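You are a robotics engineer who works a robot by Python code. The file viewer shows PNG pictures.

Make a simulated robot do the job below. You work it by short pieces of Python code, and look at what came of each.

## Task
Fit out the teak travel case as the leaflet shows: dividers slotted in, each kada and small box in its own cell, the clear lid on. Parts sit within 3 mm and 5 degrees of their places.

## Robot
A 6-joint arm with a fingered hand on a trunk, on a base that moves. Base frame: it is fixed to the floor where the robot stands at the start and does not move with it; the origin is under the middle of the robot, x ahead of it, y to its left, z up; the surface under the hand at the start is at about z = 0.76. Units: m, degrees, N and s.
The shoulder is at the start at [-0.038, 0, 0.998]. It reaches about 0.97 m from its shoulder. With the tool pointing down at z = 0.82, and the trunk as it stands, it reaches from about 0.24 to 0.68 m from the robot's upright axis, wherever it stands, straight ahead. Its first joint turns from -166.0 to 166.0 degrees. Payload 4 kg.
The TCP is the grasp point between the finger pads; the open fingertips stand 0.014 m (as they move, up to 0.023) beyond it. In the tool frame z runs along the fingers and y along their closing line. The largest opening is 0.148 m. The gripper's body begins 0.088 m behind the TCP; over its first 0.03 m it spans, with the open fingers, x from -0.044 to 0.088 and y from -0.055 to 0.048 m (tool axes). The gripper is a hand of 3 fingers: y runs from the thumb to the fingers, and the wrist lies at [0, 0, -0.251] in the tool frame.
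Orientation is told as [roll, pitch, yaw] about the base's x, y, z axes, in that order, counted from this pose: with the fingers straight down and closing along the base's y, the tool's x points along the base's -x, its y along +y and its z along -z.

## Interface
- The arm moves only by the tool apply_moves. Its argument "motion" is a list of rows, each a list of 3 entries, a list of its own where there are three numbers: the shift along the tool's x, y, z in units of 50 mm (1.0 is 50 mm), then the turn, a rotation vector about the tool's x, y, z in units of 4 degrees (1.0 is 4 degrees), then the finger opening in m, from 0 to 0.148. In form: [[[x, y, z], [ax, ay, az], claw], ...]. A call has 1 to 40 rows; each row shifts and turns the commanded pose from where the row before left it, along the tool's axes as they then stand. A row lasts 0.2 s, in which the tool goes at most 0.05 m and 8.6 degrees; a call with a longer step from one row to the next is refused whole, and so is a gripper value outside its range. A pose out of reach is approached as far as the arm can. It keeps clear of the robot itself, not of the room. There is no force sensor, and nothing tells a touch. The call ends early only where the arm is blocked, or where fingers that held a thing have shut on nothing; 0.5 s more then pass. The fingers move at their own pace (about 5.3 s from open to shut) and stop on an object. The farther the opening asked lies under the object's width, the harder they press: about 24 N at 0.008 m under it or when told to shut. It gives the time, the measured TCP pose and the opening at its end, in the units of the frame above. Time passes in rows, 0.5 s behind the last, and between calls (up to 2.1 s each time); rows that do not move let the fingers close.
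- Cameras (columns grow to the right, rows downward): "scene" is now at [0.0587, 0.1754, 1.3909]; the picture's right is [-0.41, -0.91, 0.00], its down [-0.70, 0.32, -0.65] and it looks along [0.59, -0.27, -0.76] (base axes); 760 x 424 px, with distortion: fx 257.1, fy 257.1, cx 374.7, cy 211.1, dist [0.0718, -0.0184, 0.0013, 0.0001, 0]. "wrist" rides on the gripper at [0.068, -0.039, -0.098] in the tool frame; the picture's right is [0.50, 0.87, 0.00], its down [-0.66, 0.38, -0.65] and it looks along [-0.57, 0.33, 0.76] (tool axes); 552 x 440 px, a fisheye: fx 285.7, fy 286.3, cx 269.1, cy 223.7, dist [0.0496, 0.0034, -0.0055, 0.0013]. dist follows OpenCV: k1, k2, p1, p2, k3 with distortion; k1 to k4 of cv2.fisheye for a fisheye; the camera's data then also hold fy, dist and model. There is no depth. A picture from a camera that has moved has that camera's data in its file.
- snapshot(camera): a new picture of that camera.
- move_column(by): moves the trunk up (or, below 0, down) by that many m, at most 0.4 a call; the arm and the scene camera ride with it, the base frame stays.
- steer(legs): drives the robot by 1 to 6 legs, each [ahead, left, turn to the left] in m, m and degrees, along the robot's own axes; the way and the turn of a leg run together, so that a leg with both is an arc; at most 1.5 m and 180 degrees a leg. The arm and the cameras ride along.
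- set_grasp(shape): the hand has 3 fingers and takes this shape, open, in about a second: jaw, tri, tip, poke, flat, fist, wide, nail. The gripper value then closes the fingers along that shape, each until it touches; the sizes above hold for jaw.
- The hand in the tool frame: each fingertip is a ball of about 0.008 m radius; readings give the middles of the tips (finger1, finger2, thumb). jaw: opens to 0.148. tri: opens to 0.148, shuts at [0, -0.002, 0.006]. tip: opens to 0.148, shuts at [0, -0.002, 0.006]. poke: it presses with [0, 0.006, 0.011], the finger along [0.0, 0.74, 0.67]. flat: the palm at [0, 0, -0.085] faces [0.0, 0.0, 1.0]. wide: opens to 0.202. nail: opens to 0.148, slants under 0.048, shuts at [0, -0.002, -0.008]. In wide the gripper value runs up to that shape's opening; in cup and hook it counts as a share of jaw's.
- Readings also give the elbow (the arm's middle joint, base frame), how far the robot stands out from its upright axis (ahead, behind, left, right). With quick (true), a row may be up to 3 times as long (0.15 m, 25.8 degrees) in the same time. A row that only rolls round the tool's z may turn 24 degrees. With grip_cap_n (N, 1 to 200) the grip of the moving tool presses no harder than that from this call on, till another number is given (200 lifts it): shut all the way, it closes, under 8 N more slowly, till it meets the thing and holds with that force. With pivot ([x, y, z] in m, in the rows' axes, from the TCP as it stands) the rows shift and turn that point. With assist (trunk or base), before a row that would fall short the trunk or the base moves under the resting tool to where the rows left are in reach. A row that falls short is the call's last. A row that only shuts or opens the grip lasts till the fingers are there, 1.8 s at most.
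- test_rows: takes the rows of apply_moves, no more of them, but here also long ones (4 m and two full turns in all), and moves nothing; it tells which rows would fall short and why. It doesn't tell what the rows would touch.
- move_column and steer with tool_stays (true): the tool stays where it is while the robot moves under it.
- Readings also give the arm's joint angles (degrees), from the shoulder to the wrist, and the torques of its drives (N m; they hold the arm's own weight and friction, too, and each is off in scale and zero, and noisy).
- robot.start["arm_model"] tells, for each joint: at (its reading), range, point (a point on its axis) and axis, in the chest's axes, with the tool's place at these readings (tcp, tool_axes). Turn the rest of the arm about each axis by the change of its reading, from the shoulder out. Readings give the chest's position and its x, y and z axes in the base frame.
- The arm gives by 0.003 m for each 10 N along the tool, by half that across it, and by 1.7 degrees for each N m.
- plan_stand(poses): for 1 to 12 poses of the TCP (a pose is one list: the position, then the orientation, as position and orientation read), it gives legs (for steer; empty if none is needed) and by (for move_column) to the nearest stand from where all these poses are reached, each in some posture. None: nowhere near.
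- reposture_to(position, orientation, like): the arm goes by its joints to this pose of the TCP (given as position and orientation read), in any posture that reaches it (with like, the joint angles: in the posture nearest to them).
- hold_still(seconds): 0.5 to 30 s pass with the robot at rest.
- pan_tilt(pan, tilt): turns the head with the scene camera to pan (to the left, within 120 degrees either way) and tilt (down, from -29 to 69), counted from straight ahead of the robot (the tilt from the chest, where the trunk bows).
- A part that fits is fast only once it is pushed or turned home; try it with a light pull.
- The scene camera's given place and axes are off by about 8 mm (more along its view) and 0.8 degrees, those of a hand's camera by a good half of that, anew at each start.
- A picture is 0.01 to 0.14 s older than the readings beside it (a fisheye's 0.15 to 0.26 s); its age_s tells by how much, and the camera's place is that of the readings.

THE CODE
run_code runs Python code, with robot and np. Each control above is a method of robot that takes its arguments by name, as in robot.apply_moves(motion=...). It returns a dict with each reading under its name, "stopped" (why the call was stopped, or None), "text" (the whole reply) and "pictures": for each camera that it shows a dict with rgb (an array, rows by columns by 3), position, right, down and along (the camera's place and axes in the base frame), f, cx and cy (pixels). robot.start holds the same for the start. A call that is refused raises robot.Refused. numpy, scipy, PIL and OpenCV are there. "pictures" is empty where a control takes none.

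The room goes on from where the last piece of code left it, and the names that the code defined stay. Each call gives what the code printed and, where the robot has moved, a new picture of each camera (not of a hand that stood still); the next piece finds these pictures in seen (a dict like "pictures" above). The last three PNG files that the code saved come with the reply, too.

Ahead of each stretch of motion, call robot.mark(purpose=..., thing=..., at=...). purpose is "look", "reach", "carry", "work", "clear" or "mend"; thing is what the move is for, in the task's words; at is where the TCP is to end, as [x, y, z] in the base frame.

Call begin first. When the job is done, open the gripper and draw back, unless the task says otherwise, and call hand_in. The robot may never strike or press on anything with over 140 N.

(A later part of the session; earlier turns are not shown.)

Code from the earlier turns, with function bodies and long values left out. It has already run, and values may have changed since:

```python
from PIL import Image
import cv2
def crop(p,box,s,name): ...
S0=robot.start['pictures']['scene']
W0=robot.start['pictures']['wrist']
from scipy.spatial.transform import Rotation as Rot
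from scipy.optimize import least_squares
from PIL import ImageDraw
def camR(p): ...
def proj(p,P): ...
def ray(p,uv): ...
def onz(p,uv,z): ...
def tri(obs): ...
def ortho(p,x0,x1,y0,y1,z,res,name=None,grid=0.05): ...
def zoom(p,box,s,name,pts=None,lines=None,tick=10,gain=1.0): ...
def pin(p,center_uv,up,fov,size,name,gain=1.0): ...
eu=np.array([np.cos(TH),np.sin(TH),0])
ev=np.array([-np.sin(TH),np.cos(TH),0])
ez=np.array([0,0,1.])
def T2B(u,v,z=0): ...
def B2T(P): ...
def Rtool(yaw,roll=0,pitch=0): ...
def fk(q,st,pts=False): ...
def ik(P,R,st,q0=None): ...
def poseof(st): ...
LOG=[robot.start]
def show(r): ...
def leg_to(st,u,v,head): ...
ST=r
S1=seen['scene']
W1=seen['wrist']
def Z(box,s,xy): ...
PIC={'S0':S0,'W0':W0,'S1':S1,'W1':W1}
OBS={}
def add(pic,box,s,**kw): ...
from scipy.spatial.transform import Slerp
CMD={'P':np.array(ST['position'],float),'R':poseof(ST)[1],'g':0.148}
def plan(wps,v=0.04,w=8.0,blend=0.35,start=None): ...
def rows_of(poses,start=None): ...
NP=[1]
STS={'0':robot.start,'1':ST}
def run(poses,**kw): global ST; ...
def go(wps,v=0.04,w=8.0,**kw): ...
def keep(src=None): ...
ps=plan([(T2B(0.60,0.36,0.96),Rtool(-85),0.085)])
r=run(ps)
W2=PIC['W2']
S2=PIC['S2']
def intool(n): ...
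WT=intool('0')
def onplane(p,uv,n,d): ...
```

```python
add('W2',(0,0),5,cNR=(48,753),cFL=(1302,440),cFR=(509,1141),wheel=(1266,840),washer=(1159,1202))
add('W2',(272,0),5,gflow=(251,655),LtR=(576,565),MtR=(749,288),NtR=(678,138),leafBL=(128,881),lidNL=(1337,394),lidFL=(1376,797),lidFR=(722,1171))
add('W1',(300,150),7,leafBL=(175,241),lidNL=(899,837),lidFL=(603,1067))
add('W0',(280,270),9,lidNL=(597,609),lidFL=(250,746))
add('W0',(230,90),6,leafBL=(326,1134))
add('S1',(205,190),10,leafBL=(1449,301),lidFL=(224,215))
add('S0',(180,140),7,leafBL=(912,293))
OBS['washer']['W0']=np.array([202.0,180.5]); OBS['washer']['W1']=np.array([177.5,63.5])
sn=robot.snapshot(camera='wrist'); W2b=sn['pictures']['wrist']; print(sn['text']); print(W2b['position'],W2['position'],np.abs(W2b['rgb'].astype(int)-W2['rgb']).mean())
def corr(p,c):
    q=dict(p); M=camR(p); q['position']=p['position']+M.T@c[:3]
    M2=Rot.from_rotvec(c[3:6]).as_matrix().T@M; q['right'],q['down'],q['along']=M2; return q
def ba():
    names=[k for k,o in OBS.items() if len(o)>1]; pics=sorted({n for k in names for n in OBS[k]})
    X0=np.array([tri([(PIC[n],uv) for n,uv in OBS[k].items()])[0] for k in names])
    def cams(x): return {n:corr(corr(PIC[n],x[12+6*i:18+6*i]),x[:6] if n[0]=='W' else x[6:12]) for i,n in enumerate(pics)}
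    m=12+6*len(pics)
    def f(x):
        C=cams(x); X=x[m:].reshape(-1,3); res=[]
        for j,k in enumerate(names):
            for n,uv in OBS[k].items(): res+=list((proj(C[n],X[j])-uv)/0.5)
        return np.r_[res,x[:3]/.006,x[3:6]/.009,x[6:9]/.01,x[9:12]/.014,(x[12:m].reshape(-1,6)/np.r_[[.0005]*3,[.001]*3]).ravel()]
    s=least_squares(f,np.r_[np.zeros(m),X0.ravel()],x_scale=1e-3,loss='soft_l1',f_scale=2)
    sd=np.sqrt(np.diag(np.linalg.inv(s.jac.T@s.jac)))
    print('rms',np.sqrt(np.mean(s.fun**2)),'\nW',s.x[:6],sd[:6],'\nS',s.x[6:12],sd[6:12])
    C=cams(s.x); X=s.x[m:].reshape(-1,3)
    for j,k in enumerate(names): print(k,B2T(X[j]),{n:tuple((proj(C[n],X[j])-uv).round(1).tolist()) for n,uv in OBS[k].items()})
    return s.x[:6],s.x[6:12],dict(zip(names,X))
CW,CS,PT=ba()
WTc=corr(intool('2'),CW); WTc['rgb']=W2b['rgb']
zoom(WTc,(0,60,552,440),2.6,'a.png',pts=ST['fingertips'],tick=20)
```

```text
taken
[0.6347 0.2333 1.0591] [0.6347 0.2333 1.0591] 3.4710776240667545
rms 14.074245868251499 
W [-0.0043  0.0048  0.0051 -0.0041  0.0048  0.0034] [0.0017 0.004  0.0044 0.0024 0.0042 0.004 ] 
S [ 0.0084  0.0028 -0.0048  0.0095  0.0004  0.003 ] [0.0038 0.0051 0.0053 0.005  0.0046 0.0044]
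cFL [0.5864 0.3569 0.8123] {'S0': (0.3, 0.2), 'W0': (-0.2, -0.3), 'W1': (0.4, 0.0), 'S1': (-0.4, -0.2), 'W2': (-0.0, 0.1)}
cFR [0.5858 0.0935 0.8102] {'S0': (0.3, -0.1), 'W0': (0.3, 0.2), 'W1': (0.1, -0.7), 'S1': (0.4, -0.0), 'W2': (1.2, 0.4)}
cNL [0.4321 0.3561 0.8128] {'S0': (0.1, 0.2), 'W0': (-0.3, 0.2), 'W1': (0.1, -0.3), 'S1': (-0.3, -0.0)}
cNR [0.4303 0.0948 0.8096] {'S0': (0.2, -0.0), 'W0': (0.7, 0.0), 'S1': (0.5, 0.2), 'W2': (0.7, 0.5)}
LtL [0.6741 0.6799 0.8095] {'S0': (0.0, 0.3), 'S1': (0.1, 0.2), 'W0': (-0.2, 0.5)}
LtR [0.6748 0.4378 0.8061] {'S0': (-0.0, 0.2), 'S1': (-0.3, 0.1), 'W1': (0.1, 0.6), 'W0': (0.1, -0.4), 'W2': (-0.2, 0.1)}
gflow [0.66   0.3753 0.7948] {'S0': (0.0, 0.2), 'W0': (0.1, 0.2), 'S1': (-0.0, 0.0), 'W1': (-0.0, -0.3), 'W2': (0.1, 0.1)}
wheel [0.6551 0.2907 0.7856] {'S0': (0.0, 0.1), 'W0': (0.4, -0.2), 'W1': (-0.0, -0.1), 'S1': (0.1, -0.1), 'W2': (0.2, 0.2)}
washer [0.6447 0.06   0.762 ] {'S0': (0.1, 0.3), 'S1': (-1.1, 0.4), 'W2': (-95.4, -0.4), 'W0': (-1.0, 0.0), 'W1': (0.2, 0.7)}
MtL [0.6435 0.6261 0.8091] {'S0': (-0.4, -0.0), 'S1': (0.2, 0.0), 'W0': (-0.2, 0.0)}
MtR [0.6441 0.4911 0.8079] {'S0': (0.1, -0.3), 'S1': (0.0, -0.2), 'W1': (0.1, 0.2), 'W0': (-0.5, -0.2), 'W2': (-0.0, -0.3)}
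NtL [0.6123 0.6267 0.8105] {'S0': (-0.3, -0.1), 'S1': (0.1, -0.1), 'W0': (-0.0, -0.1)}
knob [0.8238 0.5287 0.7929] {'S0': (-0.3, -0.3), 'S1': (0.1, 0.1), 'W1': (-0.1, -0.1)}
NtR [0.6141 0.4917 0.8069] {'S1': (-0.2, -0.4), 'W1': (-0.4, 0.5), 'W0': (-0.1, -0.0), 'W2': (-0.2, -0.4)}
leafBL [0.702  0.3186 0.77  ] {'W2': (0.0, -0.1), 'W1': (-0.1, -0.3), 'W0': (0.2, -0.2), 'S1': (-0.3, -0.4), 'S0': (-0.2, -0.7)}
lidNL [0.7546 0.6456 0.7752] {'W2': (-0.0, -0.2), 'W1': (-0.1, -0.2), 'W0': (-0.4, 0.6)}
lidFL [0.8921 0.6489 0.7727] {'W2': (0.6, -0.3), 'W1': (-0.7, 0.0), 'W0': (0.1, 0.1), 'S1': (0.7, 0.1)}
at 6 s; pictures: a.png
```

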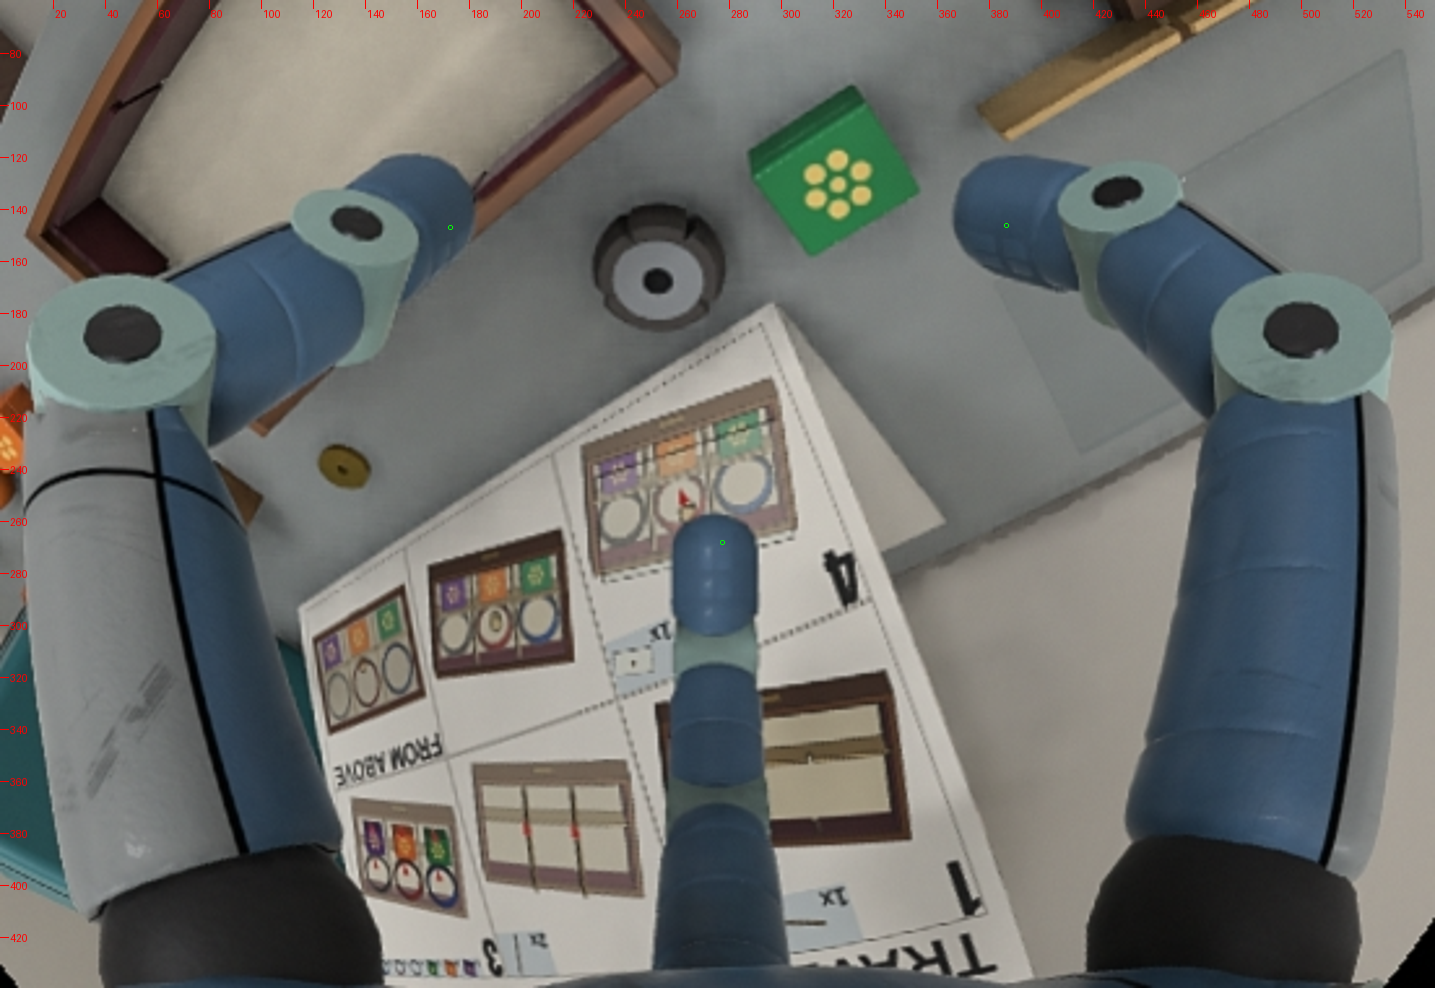

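```python
from scipy.ndimage import map_coordinates, gaussian_filter
add('W2',(0,0),5,washer=(659,1202))
def samp(img,uv):
    uv=np.asarray(uv); return np.stack([map_coordinates(img[...,c].astype(float),[uv[...,1],uv[...,0]],order=1,mode='nearest') for c in range(3)],-1)
def tip_edge(p,c,r,a0,a1):
    out=[]
    for a in np.radians(np.linspace(a0,a1,24)):
        rr=np.arange(r-7,r+7,0.25); uv=np.array(c)+rr[:,None]*[np.cos(a),-np.sin(a)]
        s=samp(p['rgb'],uv)[:,0]; g=np.abs(np.gradient(gaussian_filter(s,2))); i=np.argmax(g); out.append(uv[i])
    return np.array(out)
NOM=dict(WT); NOM['position']=np.array([0.068,-0.03926,-0.0975]); NOM['right']=np.array([0.5,0.8660,0]); NOM['down']=np.array([-0.6547,0.378,-0.6546]); NOM['along']=np.array([-0.5669,0.3273,0.756])
def cone(E):
    rs=ray(NOM,E)
    def f(x):
        a=ray(NOM,x[:2])[0]; return (np.arccos(rs@a)-x[2])*286
    s=least_squares(f,np.r_[E.mean(0)+[0,8],0.07],loss='soft_l1',f_scale=0.4); return s.x,np.median(np.abs(s.fun))
TIPS=[]
for p,r,L in [(W0,0.082,[(0,(459,112),23,20,200),(1,(274,306),14,0,180),(2,(88,113),23,-20,150)]),(W1,0.082,[(0,(459,112),23,20,200),(1,(274,306),14,0,180),(2,(88,113),23,-20,150)]),(W2b,0.0502,[(0,(389,142),23,70,220),(1,(275,273),16,0,180),(2,(159,142),23,-30,130)])]:
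    for i,c,rad,a0,a1 in L:
        x,e=cone(tip_edge(p,c,rad,a0,a1)); P=np.array([[.866*r,.5*r,.006],[-.866*r,.5*r,.006],[0,-r,.006]][i])
        print(i,r,x,e,'radius',np.sin(x[2])*np.linalg.norm(P-corr(NOM,CW)['position'])); TIPS.append((P,x[:2],x[2]))
s=least_squares(lambda c:np.r_[np.concatenate([(proj(corr(NOM,c),P)-uv)/1.0 for P,uv,_ in TIPS]),(c[3:]-CW[3:])/0.004],CW,loss='soft_l1'); print(s.x,s.fun.round(1))
```

```text
0 0.082 [458.4537 112.2529   0.0749] 0.1770355768254428 radius 0.009805123364993033
1 0.082 [273.5036 305.5544   0.0511] 0.1483192378051275 radius 0.009438533456410866
2 0.082 [ 88.0052 112.8946   0.0763] 0.29976715672888454 radius 0.00962039418027873
0 0.082 [457.7119 111.7573   0.0753] 0.8444475318345375 radius 0.009854387332956589
1 0.082 [273.8664 305.469    0.0517] 0.39663505385585457 radius 0.009552785710217594
2 0.082 [ 86.0507 117.6222   0.0914] 0.7709215449213817 radius 0.011522340774406841
0 0.0502 [389.2114 142.5106   0.078 ] 0.21529927550709677 radius 0.009535075023887448
1 0.0502 [274.549  272.9966   0.0585] 0.2868161991111001 radius 0.009313938235864586
2 0.0502 [158.8832 141.6876   0.0784] 0.40338517455626866 radius 0.009348248861773482
[-0.0028  0.0027  0.0117 -0.0038  0.0038  0.009 ] [ 0.2 -0.5 -0.1 -0.1 -1.   0.1  0.9 -0.  -0.5 -0.1  1.  -4.7 -1.   0.5 -0.7  0.1  1.2  2.4  0.1 -0.2  1.4]
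at 6 s; pictures: none, as the robot has not moved
```

```python
TIPS=[t for i,t in enumerate(TIPS) if i not in(3,4,5)]
def toolpose(n):
    p=PIC['W'+n]; P,R=poseof(STS[n])
    R2=camR(p).T@camR(NOM); Rm=Rot.from_matrix([R,R2]).mean().as_matrix()
    return (P+p['position']-Rm@NOM['position'])/2,Rm
def wcam_at(P,R,rgb=None):
    q=dict(NOM); q['rgb']=rgb; q['position']=P+R@NOM['position']
    for k in('right','down','along'): q[k]=R@NOM[k]
    return q
def base(n):
    return wcam_at(*toolpose(n[1:]),PIC[n]['rgb']) if n[0]=='W' else PIC[n]
DP={}
def ba(verbose=True):
    names=[k for k,o in OBS.items() if len(o)>1]; pics=sorted({n for k in names for n in OBS[k]}); B={n:base(n) for n in pics}
    X0=np.array([tri([(B[n],uv) for n,uv in OBS[k].items()])[0] for k in names])
    def cams(x): return {n:corr(corr(B[n],x[12+6*i:18+6*i]),x[:6] if n[0]=='W' else x[6:12]) for i,n in enumerate(pics)}
    m=12+6*len(pics)
    I={n:([j for j,k in enumerate(names) if n in OBS[k]],np.array([OBS[k][n] for k in names if n in OBS[k]])) for n in pics}
    def f(x):
        C=cams(x); X=x[m:].reshape(-1,3)
        res=[((proj(C[n],X[I[n][0]])-I[n][1])/0.5).ravel() for n in pics]
        res.append((proj(corr(NOM,x[:6]),np.array([t[0] for t in TIPS]))-np.array([t[1] for t in TIPS])).ravel()/1.5)
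        return np.r_[np.concatenate(res),x[:3]/.008,x[3:6]/.009,x[6:9]/.01,x[9:12]/.014,(x[12:m].reshape(-1,6)/np.r_[[.0005]*3,[.001]*3]).ravel()]
    s=least_squares(f,np.r_[CW,CS,np.zeros(m-12),X0.ravel()],x_scale=1e-3,loss='soft_l1',f_scale=2)
    sd=np.sqrt(np.diag(np.linalg.inv(s.jac.T@s.jac)))
    print('rms',np.sqrt(np.mean(s.fun**2)),'\nW',s.x[:6],sd[:6],'\nS',s.x[6:12],sd[6:12])
    C=cams(s.x); X=s.x[m:].reshape(-1,3)
    for i,n in enumerate(pics): DP[n]=s.x[12+6*i:18+6*i]
    if verbose:
        for j,k in enumerate(names): print(k,B2T(X[j]),{n:float(np.linalg.norm(proj(C[n],X[j])-uv).round(1)) for n,uv in OBS[k].items()})
    return s.x[:6],s.x[6:12],dict(zip(names,X))
CW,CS,PT=ba()
def cam(n): return corr(corr(base(n),DP.get(n,np.zeros(6))),CW if n[0]=='W' else CS)
def tcam(n=None):
    q=corr(NOM,CW); q['rgb']=PIC[n]['rgb'] if n else seen['wrist']['rgb']; return q
for uv in [(47,187.5),(71,118),(137,145.3)]: print(uv,onplane(tcam(),uv,[1,0,0],0.010))
print(onplane(tcam(),(92,400),[1,0,0],0.0))
```

```text
rms 0.6002145644358564 
W [-0.0024  0.003   0.0116 -0.0023 -0.0008  0.0064] [0.0006 0.0004 0.0005 0.0023 0.0026 0.0031] 
S [0.0026 0.004  0.0021 0.0094 0.0065 0.0043] [0.003  0.0038 0.0023 0.0049 0.0039 0.0037]
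cFL [0.5893 0.3568 0.8076] {'S0': 0.3, 'W0': 0.3, 'W1': 0.3, 'S1': 0.4, 'W2': 0.2}
cFR [0.587  0.0949 0.8062] {'S0': 0.1, 'W0': 0.2, 'W1': 0.3, 'S1': 0.3, 'W2': 0.5}
cNL [0.4355 0.357  0.8081] {'S0': 0.1, 'W0': 0.3, 'W1': 0.4, 'S1': 0.3}
cNR [0.4326 0.0968 0.8057] {'S0': 0.1, 'W0': 0.3, 'S1': 0.3, 'W2': 0.4}
LtL [0.6786 0.6786 0.8031] {'S0': 0.3, 'S1': 0.2, 'W0': 0.5}
LtR [0.6777 0.437  0.8009] {'S0': 0.2, 'S1': 0.3, 'W1': 0.7, 'W0': 0.4, 'W2': 0.3}
gflow [0.6626 0.3748 0.7899] {'S0': 0.2, 'W0': 0.3, 'S1': 0.0, 'W1': 0.2, 'W2': 0.1}
wheel [0.6573 0.2907 0.781 ] {'S0': 0.1, 'W0': 0.4, 'W1': 0.2, 'S1': 0.1, 'W2': 0.1}
washer [0.6412 0.061  0.7638] {'S0': 0.2, 'S1': 0.4, 'W2': 0.9, 'W0': 0.3, 'W1': 1.1}
MtL [0.6478 0.6251 0.803 ] {'S0': 0.4, 'S1': 0.2, 'W0': 0.2}
MtR [0.6475 0.4903 0.8024] {'S0': 0.3, 'S1': 0.2, 'W1': 0.3, 'W0': 0.6, 'W2': 0.3}
NtL [0.6168 0.6259 0.8043] {'S0': 0.3, 'S1': 0.2, 'W0': 0.2}
knob [0.827  0.5269 0.7868] {'S0': 0.4, 'S1': 0.2, 'W1': 0.1}
NtR [0.6176 0.491  0.8014] {'S1': 0.4, 'W1': 0.7, 'W0': 0.1, 'W2': 0.5}
leafBL [0.7041 0.3182 0.7652] {'W2': 0.1, 'W1': 0.1, 'W0': 0.3, 'S1': 0.5, 'S0': 0.7}
lidNL [0.759  0.6448 0.7683] {'W2': 0.2, 'W1': 0.2, 'W0': 0.6}
lidFL [0.8958 0.6468 0.7662] {'W2': 0.5, 'W1': 0.6, 'W0': 0.1, 'S1': 0.6}
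(47, 187.5) [ 0.01   -0.0649 -0.0465]
(71, 118) [ 0.01   -0.0764 -0.0173]
(137, 145.3) [ 0.01   -0.0536 -0.0169]
[ 0.     -0.0392 -0.0814]
at 6 s; pictures: none, as the robot has not moved
```

```python
r=go([(T2B(0.675,0.54,0.90),Rtool(-107),0.026),(T2B(0.681,0.558,0.845),None,None)],v=0.03)
```

```text
t 8.1 stop None uvz [0.6823 0.5592 0.8444] ori [-0.1, 0.0, -107.0] gap 0.0252 err mm [ 1.3  1.2 -0.6] deg [ 0.03  0.1  -0.  ]
  q [-27.5, 36.7, 0.0, 71.5, -6.0, 62.0, 29.4] tq [-1.1, -23.68, 0.66, -7.68, 0.17, -0.21, -0.02] tips [[0.0179, 0.0101, 0.0062], [-0.0184, 0.009, 0.0063], [0.0001, -0.0206, 0.0062]]
at 8 s; pictures: scene, wrist
```

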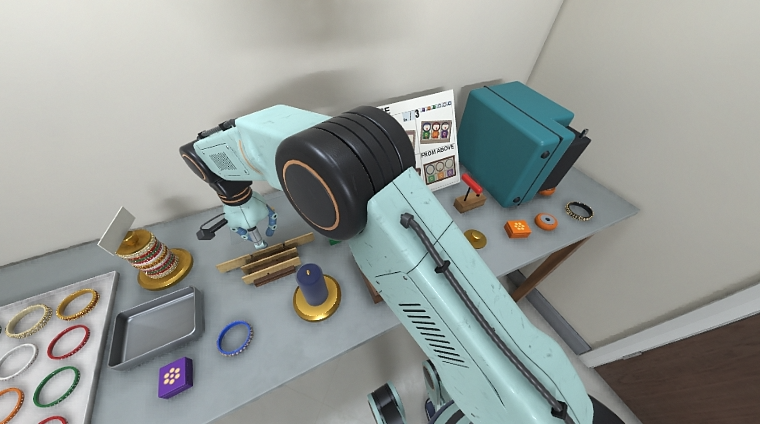

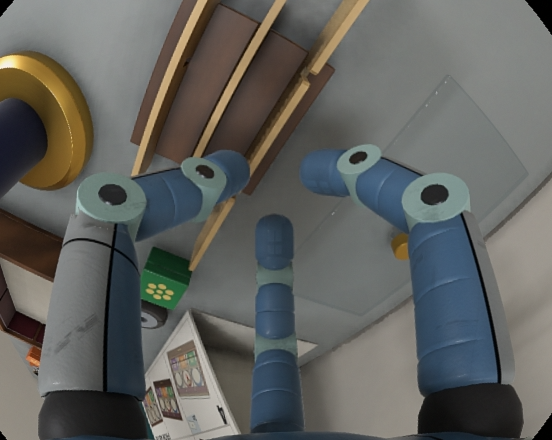

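```python
keep()
for uv in [(112,194),(204,171)]: print(uv,onplane(tcam(),uv,[1,0,0],0.010))
for i,c,rad,a0,a1 in [(0,(323,172),22,70,250),(1,(274,232),18,0,180),(2,(227,172),22,-30,130)]:
    r_=0.0207; x,e=cone(tip_edge(PIC['W3'],c,rad,a0,a1)); P=np.array([[.866*r_,.5*r_,.006],[-.866*r_,.5*r_,.006],[0,-r_,.006]][i])
    print(i,x,e,proj(tcam(),P),'radius',np.sin(x[2])*np.linalg.norm(P-tcam()['position'])); TIPS.append((P,x[:2],x[2]))
zoom(cam('W3'),(110,0,390,210),5,'a.png',gain=1.2)
zoom(cam('W3'),(110,170,290,340),7,'b.png',pts=list(PT.values()),gain=1.2)
zoom(cam('W3'),(280,50,552,330),4,'c.png',pts=list(PT.values()),gain=1.2)
```

```text
kept 3
(112, 194) [ 0.01   -0.051  -0.0402]
(204, 171) [ 0.01   -0.0317 -0.0151]
0 [321.9011 171.2952   0.0784] 0.35286431964194304 [320.3   174.064] radius 0.008989655555498315
1 [273.8527 232.7933   0.0682] 0.3135970868026262 [274.5961 232.1942] radius 0.008977290961085679
2 [226.4441 171.6539   0.0794] 0.44901267537301603 [229.701  174.4586] radius 0.009038264778232451
at 8 s; pictures: a.png, b.png, c.png
```

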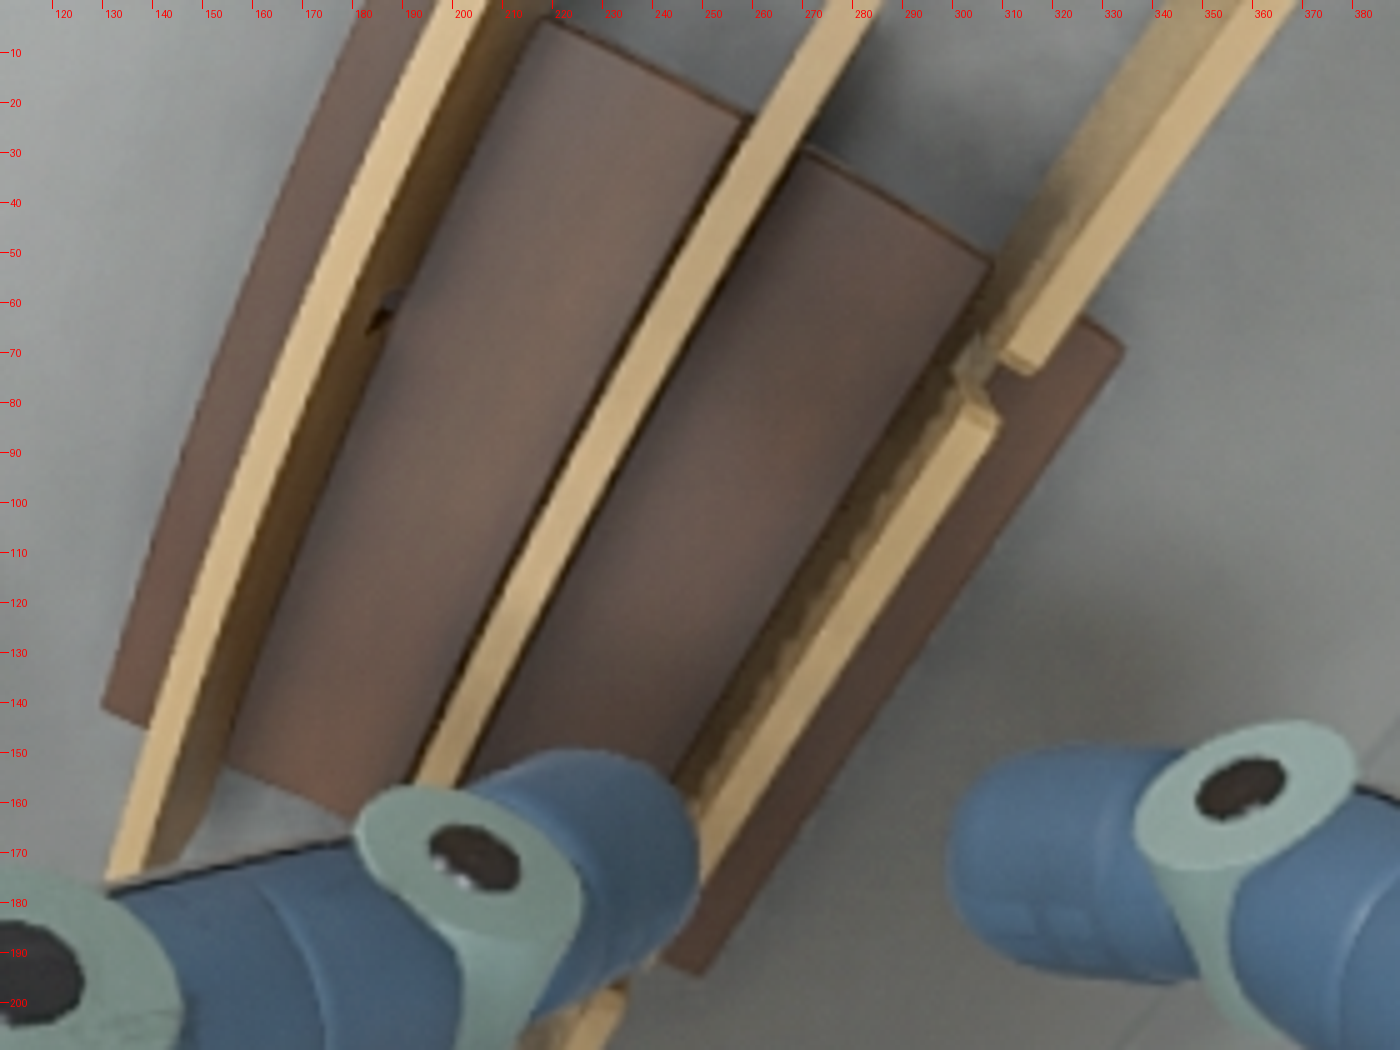

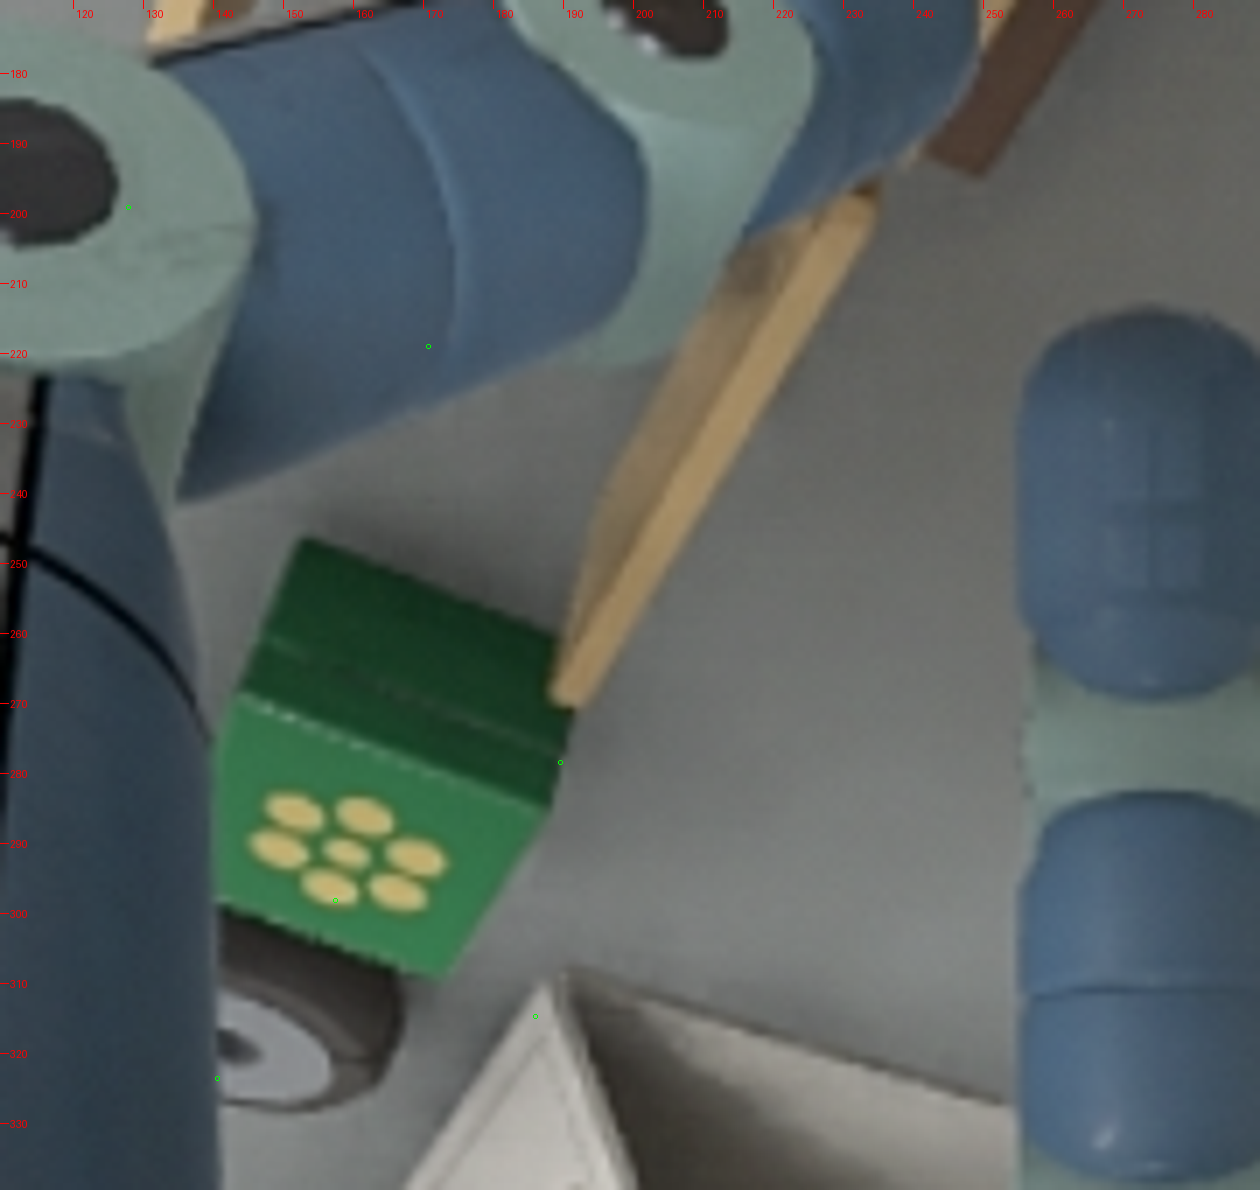

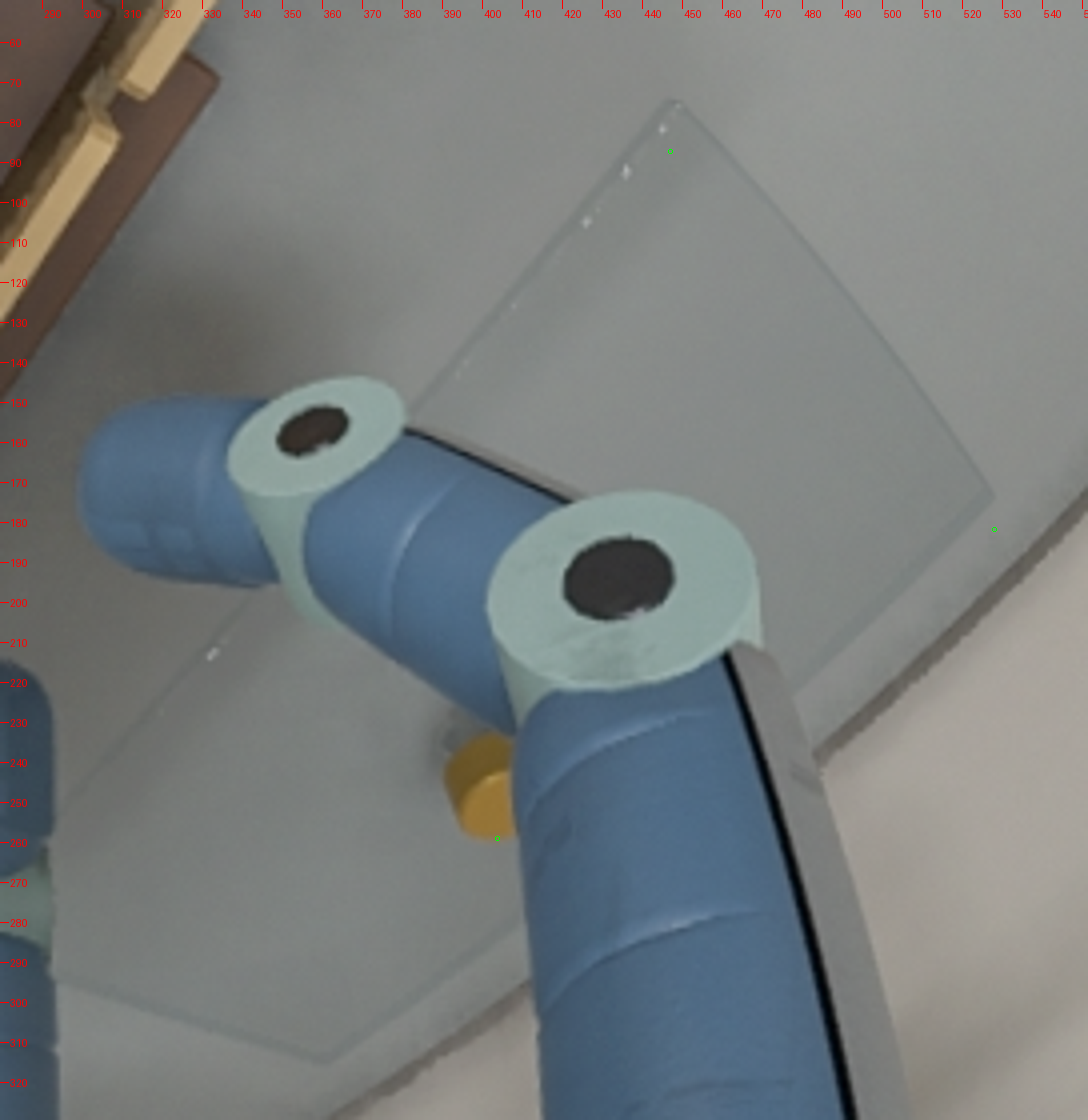

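```python
sn=robot.snapshot(camera='wrist'); Wb=sn['pictures']['wrist']; print(Wb['position'],PIC['W3']['position'],Wb['age_s'],PIC['W3']['age_s'])
g=lambda p:cv2.cvtColor(p['rgb'],cv2.COLOR_RGB2GRAY).astype(np.float32)[0:140,120:360]
print(cv2.phaseCorrelate(g(Wb),g(PIC['W3'])))
add('W3',(110,170),7,LtR=(566,702),gflow=(347,853),leafBL=(545,980),wheel=(234,1046))
add('W3',(280,50),4,lidNL=(674,98),lidFL=(995,494))
add('W3',(110,0),5,n1a=(1024,356),n1b=(979,418),rackFL=(992,267))
add('W2',(272,0),5,n1a=(1236,190),n1b=(1213,205),rackFL=(1180,150))
CW,CS,PT=ba()
for n in DP: print(n,DP[n])
print((proj(tcam(),np.array([t[0] for t in TIPS]))-np.array([t[1] for t in TIPS])).round(1))
```

```text
[0.7979 0.4117 0.9417] [0.7979 0.4117 0.9417] 0.2 0.2
((0.014889184144379897, 0.008389388200654935), 1.003358895579974)
rms 0.8152537715212567 
W [-0.0016  0.0039  0.0118  0.0032 -0.0037 -0.0002] [0.0005 0.0003 0.0005 0.0017 0.0023 0.0027] 
S [ 0.0018  0.0043 -0.0018  0.0073  0.0082 -0.0051] [0.0028 0.0037 0.0021 0.0048 0.0036 0.0031]
cFL [0.5884 0.3572 0.8034] {'S0': 0.4, 'W0': 0.2, 'W1': 0.2, 'S1': 0.3, 'W2': 0.1}
cFR [0.5873 0.0938 0.8044] {'S0': 0.2, 'W0': 0.2, 'W1': 0.2, 'S1': 0.3, 'W2': 0.2}
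cNL [0.4338 0.3569 0.804 ] {'S0': 0.1, 'W0': 0.4, 'W1': 0.4, 'S1': 0.5}
cNR [0.4321 0.0947 0.8051] {'S0': 0.4, 'W0': 0.3, 'S1': 0.2, 'W2': 0.3}
LtL [0.6784 0.6837 0.7945] {'S0': 0.3, 'S1': 0.2, 'W0': 0.5}
LtR [0.6773 0.4389 0.7956] {'S0': 0.2, 'S1': 0.2, 'W1': 0.7, 'W0': 0.4, 'W2': 0.4, 'W3': 0.2}
gflow [0.6628 0.376  0.7843] {'S0': 0.3, 'W0': 0.1, 'S1': 0.1, 'W1': 0.3, 'W2': 0.4, 'W3': 0.2}
wheel [0.658  0.291  0.7759] {'S0': 0.2, 'W0': 0.4, 'W1': 0.5, 'S1': 0.0, 'W2': 0.7, 'W3': 1.1}
washer [0.6421 0.0596 0.7614] {'S0': 0.3, 'S1': 0.4, 'W2': 1.0, 'W0': 0.3, 'W1': 1.0}
MtL [0.6473 0.6293 0.7951] {'S0': 0.4, 'S1': 0.2, 'W0': 0.2}
MtR [0.647  0.4932 0.7961] {'S0': 0.2, 'S1': 0.1, 'W1': 0.3, 'W0': 0.4, 'W2': 0.2}
NtL [0.616  0.6299 0.7964] {'S0': 0.3, 'S1': 0.2, 'W0': 0.1}
knob [0.8283 0.5309 0.7794] {'S0': 0.4, 'S1': 0.1, 'W1': 0.1}
NtR [0.6167 0.4938 0.795 ] {'S1': 0.3, 'W1': 0.5, 'W0': 0.1, 'W2': 0.3}
leafBL [0.7048 0.3191 0.7595] {'W2': 0.3, 'W1': 0.2, 'W0': 0.5, 'S1': 0.4, 'S0': 0.6, 'W3': 0.2}
lidNL [0.7604 0.6529 0.7578] {'W2': 0.2, 'W1': 0.1, 'W0': 0.4, 'W3': 0.1}
lidFL [0.8972 0.6529 0.7576] {'W2': 0.2, 'W1': 0.3, 'W0': 0.3, 'S1': 0.4, 'W3': 0.1}
n1a [0.678  0.6045 0.7963] {'W3': 0.1, 'W2': 0.2}
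n1b [0.6777 0.5971 0.797 ] {'W3': 0.3, 'W2': 0.6}
rackFL [0.6745 0.6091 0.7751] {'W3': 0.2, 'W2': 0.3}
S0 [ 0.0001 -0.0001 -0.0001  0.0003  0.0001 -0.0001]
S1 [-0.0001  0.0001  0.0001 -0.0003 -0.0001  0.0001]
W0 [-0.0002 -0.      0.      0.0002 -0.0006  0.0003]
W1 [-0.0001 -0.0002 -0.0001  0.0002 -0.0006  0.001 ]
W2 [ 0.0004 -0.0018 -0.0001  0.0006  0.005  -0.0065]
W3 [ 0.0001  0.0012 -0.0001 -0.0007 -0.0007  0.0006]
[[ 0.6 -0.6]
 [-0.7  0.2]
 [ 0.1 -2.2]
 [-1.2  0.2]
 [-1.3  0. ]
 [ 1.2  0.5]
 [-2.3  2.4]
 [-0.2 -0.8]
 [ 2.4  1.9]]
at 8 s; pictures: none, as the robot has not moved
```

```python
def ba2(si=(.01,3,3,.01),sp=.0005,sr=.001,stip=1.5):
    names=[k for k,o in OBS.items() if len(o)>1]; pics=sorted({n for k in names for n in OBS[k]}); B={n:base(n) for n in pics}
    X0=np.array([PT[k] for k in names]); m=16+6*len(pics)
    def intr(p,x):
        q=dict(p); q['f']=p['f']*(1+x[12]); q['fy']=p['fy']*(1+x[12]); q['cx']=p['cx']+x[13]*300; q['cy']=p['cy']+x[14]*300; q['dist']=p['dist']+np.array([x[15],0,0,0]); return q
    def cams(x): return {n:(intr(corr(corr(B[n],x[16+6*i:22+6*i]),x[:6]),x) if n[0]=='W' else corr(corr(B[n],x[16+6*i:22+6*i]),x[6:12])) for i,n in enumerate(pics)}
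    I={n:([j for j,k in enumerate(names) if n in OBS[k]],np.array([OBS[k][n] for k in names if n in OBS[k]])) for n in pics}
    def f(x):
        C=cams(x); X=x[m:].reshape(-1,3)
        res=[((proj(C[n],X[I[n][0]])-I[n][1])/0.35).ravel() for n in pics]
        res.append((proj(intr(corr(NOM,x[:6]),x),np.array([t[0] for t in TIPS]))-np.array([t[1] for t in TIPS])).ravel()/stip)
        return np.r_[np.concatenate(res),x[:3]/.008,x[3:6]/.009,x[6:9]/.01,x[9:12]/.014,x[12:16]*[1,300,300,1]/np.array(si),(x[16:m].reshape(-1,6)/np.r_[[sp]*3,[sr]*3]).ravel()]
    s=least_squares(f,np.r_[CW,CS,np.zeros(m-12),X0.ravel()],x_scale=1e-3)
    print('chi2',2*s.cost,'W',s.x[:6],'S',s.x[6:12],'intr',s.x[12:16]*[1,300,300,1])
    for i,n in enumerate(pics):
        M=camR(B[n]); d=s.x[16+6*i:22+6*i]; print('  ',n,(B2T(M.T@d[:3])*1000).round(1),np.degrees(B2T(M.T@d[3:])).round(2))
    X=dict(zip(names,s.x[m:].reshape(-1,3))); print({k:B2T(X[k]) for k in('LtR','n1a','cFL','cNR','lidNL','leafBL','washer')})
ba2((1e-5,1e-3,1e-3,1e-5)); ba2(); ba2((1e-5,1e-3,1e-3,1e-5),.001,.004); ba2((1e-5,1e-3,1e-3,1e-5),stip=100)
```

```text
chi2 191.52685839433687 W [-0.0017  0.0038  0.0117  0.0022 -0.0026 -0.0011] S [ 0.0015  0.0052 -0.0021  0.0088  0.0084 -0.005 ] intr [-0.  0.  0. -0.]
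   S0 [-0.1 -0.2  0.2] [-0.01 -0.02  0.01]
   S1 [ 0.2  0.2 -0.2] [ 0.02  0.01 -0.01]
   W0 [ 0.3 -0.3 -0. ] [-0.03 -0.   -0.08]
   W1 [-0.2 -0.3 -0. ] [ 0.02  0.02 -0.13]
   W2 [-0.8  1.3 -1. ] [0.02 0.05 0.37]
   W3 [ 0.6 -0.8  1. ] [-0.05 -0.03 -0.13]
{'LtR': array([0.6773, 0.4389, 0.7961]), 'n1a': array([0.6781, 0.6044, 0.7968]), 'cFL': array([0.5885, 0.3573, 0.8036]), 'cNR': array([0.4322, 0.0947, 0.8051]), 'lidNL': array([0.7603, 0.6527, 0.7585]), 'leafBL': array([0.7048, 0.3192, 0.76  ]), 'washer': array([0.6423, 0.0597, 0.7615])}
chi2 169.88365254228137 W [-0.0015  0.0037  0.0114 -0.0034  0.0086 -0.0007] S [ 0.0037  0.0046 -0.0009  0.0082  0.006  -0.0044] intr [ 0.0037  3.5913  1.409  -0.0051]
   S0 [-0.1 -0.2  0.1] [-0.02 -0.02  0.  ]
   S1 [ 0.1  0.2 -0.1] [ 0.02  0.01 -0.  ]
   W0 [ 0.1 -0.4  0. ] [-0.04  0.01 -0.04]
   W1 [-0.3 -0.1 -0.2] [ 0.02  0.04 -0.14]
   W2 [-0.3  1.2 -1.2] [0.03 0.03 0.3 ]
   W3 [ 0.5 -0.6  1.4] [-0.08 -0.03 -0.08]
{'LtR': array([0.6776, 0.4384, 0.796 ]), 'n1a': array([0.678 , 0.6044, 0.7966]), 'cFL': array([0.5889, 0.3569, 0.8036]), 'cNR': array([0.4323, 0.0946, 0.8048]), 'lidNL': array([0.7606, 0.6532, 0.7577]), 'leafBL': array([0.705 , 0.3187, 0.7602]), 'washer': array([0.6425, 0.0599, 0.7614])}
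chi2 91.02732969686389 W [-0.0019  0.0035  0.0119 -0.0004 -0.0022  0.0025] S [ 0.0016  0.0041  0.      0.0075  0.0078 -0.0024] intr [-0.  0.  0. -0.]
   S0 [-0.4 -0.5  0.4] [-0.01 -0.05  0.04]
   S1 [ 0.5  0.3 -0.4] [-0.02  0.03 -0.05]
   W0 [ 0.6  0.2 -0.1] [-0.09  0.07 -0.03]
   W1 [-0.3 -0.4 -0.2] [-0.02  0.13 -0.13]
   W2 [-1.4  0.5 -1.2] [0.05 0.02 0.54]
   W3 [ 1.  -0.2  1.5] [-0.25 -0.04 -0.31]
{'LtR': array([0.6771, 0.4383, 0.797 ]), 'n1a': array([0.6787, 0.6041, 0.7965]), 'cFL': array([0.5885, 0.357 , 0.8048]), 'cNR': array([0.4327, 0.0955, 0.805 ]), 'lidNL': array([0.7604, 0.6516, 0.7601]), 'leafBL': array([0.7042, 0.3188, 0.7616]), 'washer': array([0.6419, 0.0603, 0.7619])}
chi2 161.21836736619065 W [-0.0026  0.0025  0.0058  0.      0.0014 -0.0007] S [ 0.0052  0.0064 -0.0116  0.0091  0.0047 -0.0047] intr [-0.  0.  0. -0.]
   S0 [-0.3 -0.4  0.1] [-0.03  0.01  0.  ]
   S1 [ 0.4  0.3 -0.1] [ 0.02 -0.02 -0.  ]
   W0 [-0.1 -0.2 -0.1] [-0.03  0.01 -0.07]
   W1 [0.4 0.3 0.2] [ 0.05 -0.02 -0.14]
   W2 [-0.8  0.6 -0.8] [-0.    0.05  0.36]
   W3 [ 0.4 -0.6  0.7] [-0.01 -0.02 -0.15]
{'LtR': array([0.6751, 0.4414, 0.7981]), 'n1a': array([0.6755, 0.6083, 0.7989]), 'cFL': array([0.5856, 0.3588, 0.8053]), 'cNR': array([0.4285, 0.0933, 0.8059]), 'lidNL': array([0.7582, 0.6572, 0.7611]), 'leafBL': array([0.7032, 0.3205, 0.7616]), 'washer': array([0.6405, 0.0584, 0.7624])}
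at 8 s; pictures: none, as the robot has not moved
```

```python
CW=np.array([-0.0019,0.0035,0.0118,0.0,-0.0022,0.002]); CS=np.array([0.0016,0.0041,0,0.0075,0.0078,-0.0024]); DP={}
def topview(p,u0,u1,v0,v1,z,res,name,grid=0.01,gain=1.2,lines=None):
    us=np.arange(u1,u0,-res); vs=np.arange(v1,v0,-res)
    U,V=np.meshgrid(us,vs,indexing='ij'); uv=proj(p,U[...,None]*eu+V[...,None]*ev+z*ez).astype(np.float32)
    a=cv2.remap(p['rgb'],uv[...,0],uv[...,1],cv2.INTER_CUBIC); a=(255*(a/255.)**(1/gain)).astype(np.uint8)
    im=Image.fromarray(a); d=ImageDraw.Draw(im,'RGBA')
    for x in np.arange(np.ceil(u0/grid)*grid,u1,grid):
        r=(u1-x)/res; d.line([0,r,im.width,r],fill=(255,255,0,50)); d.text((2,r),'%.0f'%(x*1000),fill=(255,0,0))
    for y in np.arange(np.ceil(v0/grid)*grid,v1,grid):
        c=(v1-y)/res; d.line([c,0,c,im.height],fill=(255,255,0,50)); d.text((c+2,2),'%.0f'%(y*1000),fill=(255,0,0))
    for L in (lines or []):
        Q=B2T(np.array(L)); d.line([((v1-q[1])/res,(u1-q[0])/res) for q in Q],fill=(0,255,0,200))
    im.save(name)
def edgepts(p,A,B,n=20,win=3.0,pol=0,minstr=2.0,ch=None):
    """sub-pixel edge points near the picture of the 3D segment A-B"""
    t=np.linspace(0,1,n)[:,None]; Q=np.array(A)*(1-t)+np.array(B)*t; uv=proj(p,Q); d=proj(p,Q+(np.array(B)-A)*1e-3)-uv
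    d/=np.linalg.norm(d,axis=1)[:,None]; nr=np.c_[-d[:,1],d[:,0]]; s=np.arange(-win-1,win+1.01,0.25); out=[]
    H,W=p['rgb'].shape[:2]
    for i in range(n):
        if not(2<uv[i,0]<W-3 and 2<uv[i,1]<H-3): continue
        pr=np.mean([samp(p['rgb'],uv[i]+s[:,None]*nr[i]+k*d[i]) for k in(-1,0,1)],0)
        g=np.gradient(gaussian_filter(pr,(2,0)),axis=0)*4
        g=np.linalg.norm(g,axis=1) if pol==0 else pol*(g@np.array(ch if ch is not None else [.58,.58,.58]))
        j=np.argmax(g[4:-4])+4
        if g[j]<minstr or g[j]<g[j-1] or g[j]<g[j+1]: continue
        o=0.5*(g[j-1]-g[j+1])/(g[j-1]-2*g[j]+g[j+1]-1e-9); out.append((t[i,0],uv[i]+(s[j]+o*.25)*nr[i],nr[i],g[j]))
    return out
c=cam('W3'); print(B2T(toolpose('3')[0]),B2T(CMD['P']))
topview(c,0.60,0.71,0.42,0.66,0.795,0.00017,'a.png')
for u in (0.6755,0.6795):
    for v0,v1 in((0.442,0.51),(0.555,0.59),(0.61,0.63)):
        E=edgepts(c,T2B(u,v0,.795),T2B(u,v1,.795),6,3); print(u,B2T(onz(c,[e[1] for e in E],0.795))[:,:2].T)
```

```text
[0.682  0.5591 0.8443] [0.681 0.558 0.845]
0.6755 [[0.6745 0.6749 0.675  0.6751 0.6752 0.6751]
 [0.4422 0.4557 0.4693 0.4829 0.4965 0.5101]]
0.6755 [[0.6755 0.6755 0.6755 0.6755 0.6755 0.6756]
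 [0.555  0.562  0.569  0.576  0.583  0.59  ]]
0.6755 [[0.6758 0.6758 0.6758 0.6758 0.6759 0.6759]
 [0.61   0.614  0.618  0.622  0.626  0.63  ]]
0.6795 [[0.6788 0.6789 0.679  0.6791 0.6791 0.6793]
 [0.4422 0.4558 0.4693 0.4829 0.4965 0.51  ]]
0.6795 [[0.6794 0.6795 0.6796 0.6796 0.6796 0.6796]
 [0.555  0.562  0.569  0.576  0.583  0.59  ]]
0.6795 [[0.6797 0.6797 0.6797 0.6797 0.6797 0.6798]
 [0.61   0.614  0.618  0.622  0.626  0.63  ]]
at 8 s; pictures: a.png
```

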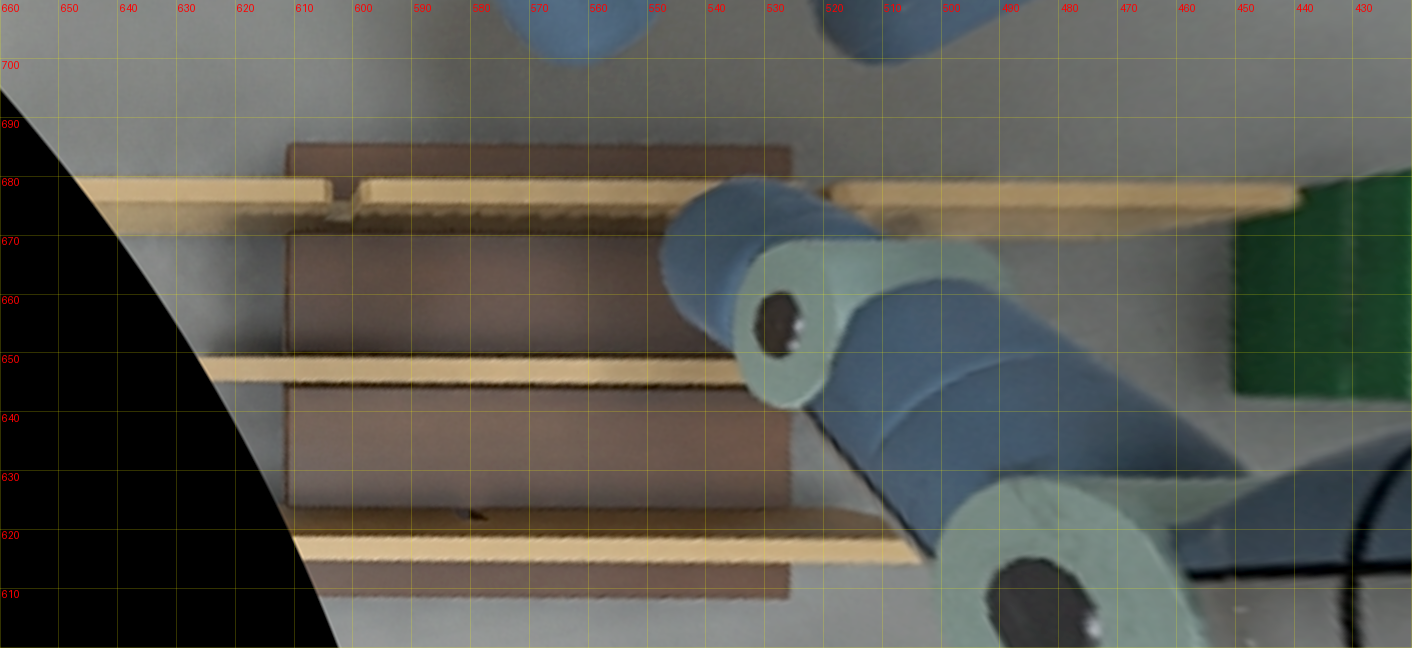

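```python
robot.mark(purpose='reach',thing='long divider',at=T2B(0.681,0.561,0.7925).tolist())
R_=Rtool(-107.3)
r=go([(T2B(0.681,0.560,0.815),R_,0.018,0.015),(T2B(0.681,0.560,0.793),R_,0.018,0.010)])
```

```text
t 10.0 stop None uvz [0.6806 0.5607 0.7938] ori [-0.1, 0.1, -107.0] gap 0.0202 err mm [-0.4  0.7  0.8] deg [0.13 0.07 0.3 ]
  q [-27.2, 40.4, 0.0, 73.4, -6.2, 56.3, 29.6] tq [-1.01, -21.98, 0.79, -6.77, 0.02, -0.37, 0.03] tips [[0.0153, 0.0078, 0.0062], [-0.0143, 0.0088, 0.0053], [0.0001, -0.0169, 0.0063]]
at 10 s; pictures: scene, wrist
```

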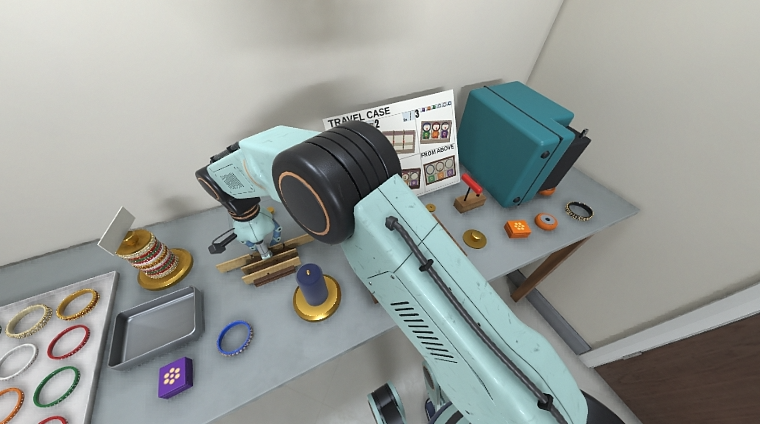

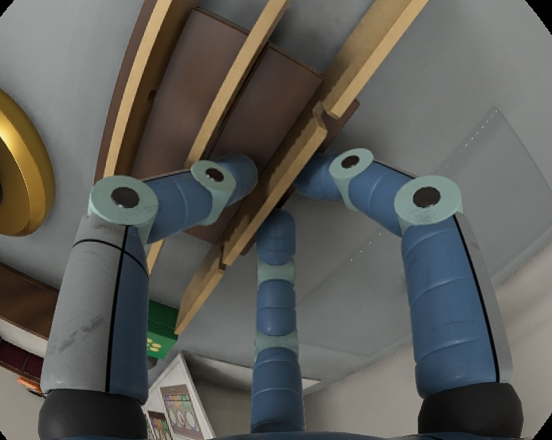

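```python
keep()
zoom(cam('W4'),(240,0,440,190),7,'a.png',gain=1.3)
zoom(cam('W4'),(140,200,300,370),7,'b.png',gain=1.3)
c=cam('W4'); print(B2T(toolpose('4')[0]))
topview(c,0.60,0.71,0.42,0.66,0.796,0.00017,'c.png')
```

```text
kept 4
[0.6813 0.5603 0.7943]
at 10 s; pictures: a.png, b.png, c.png
```

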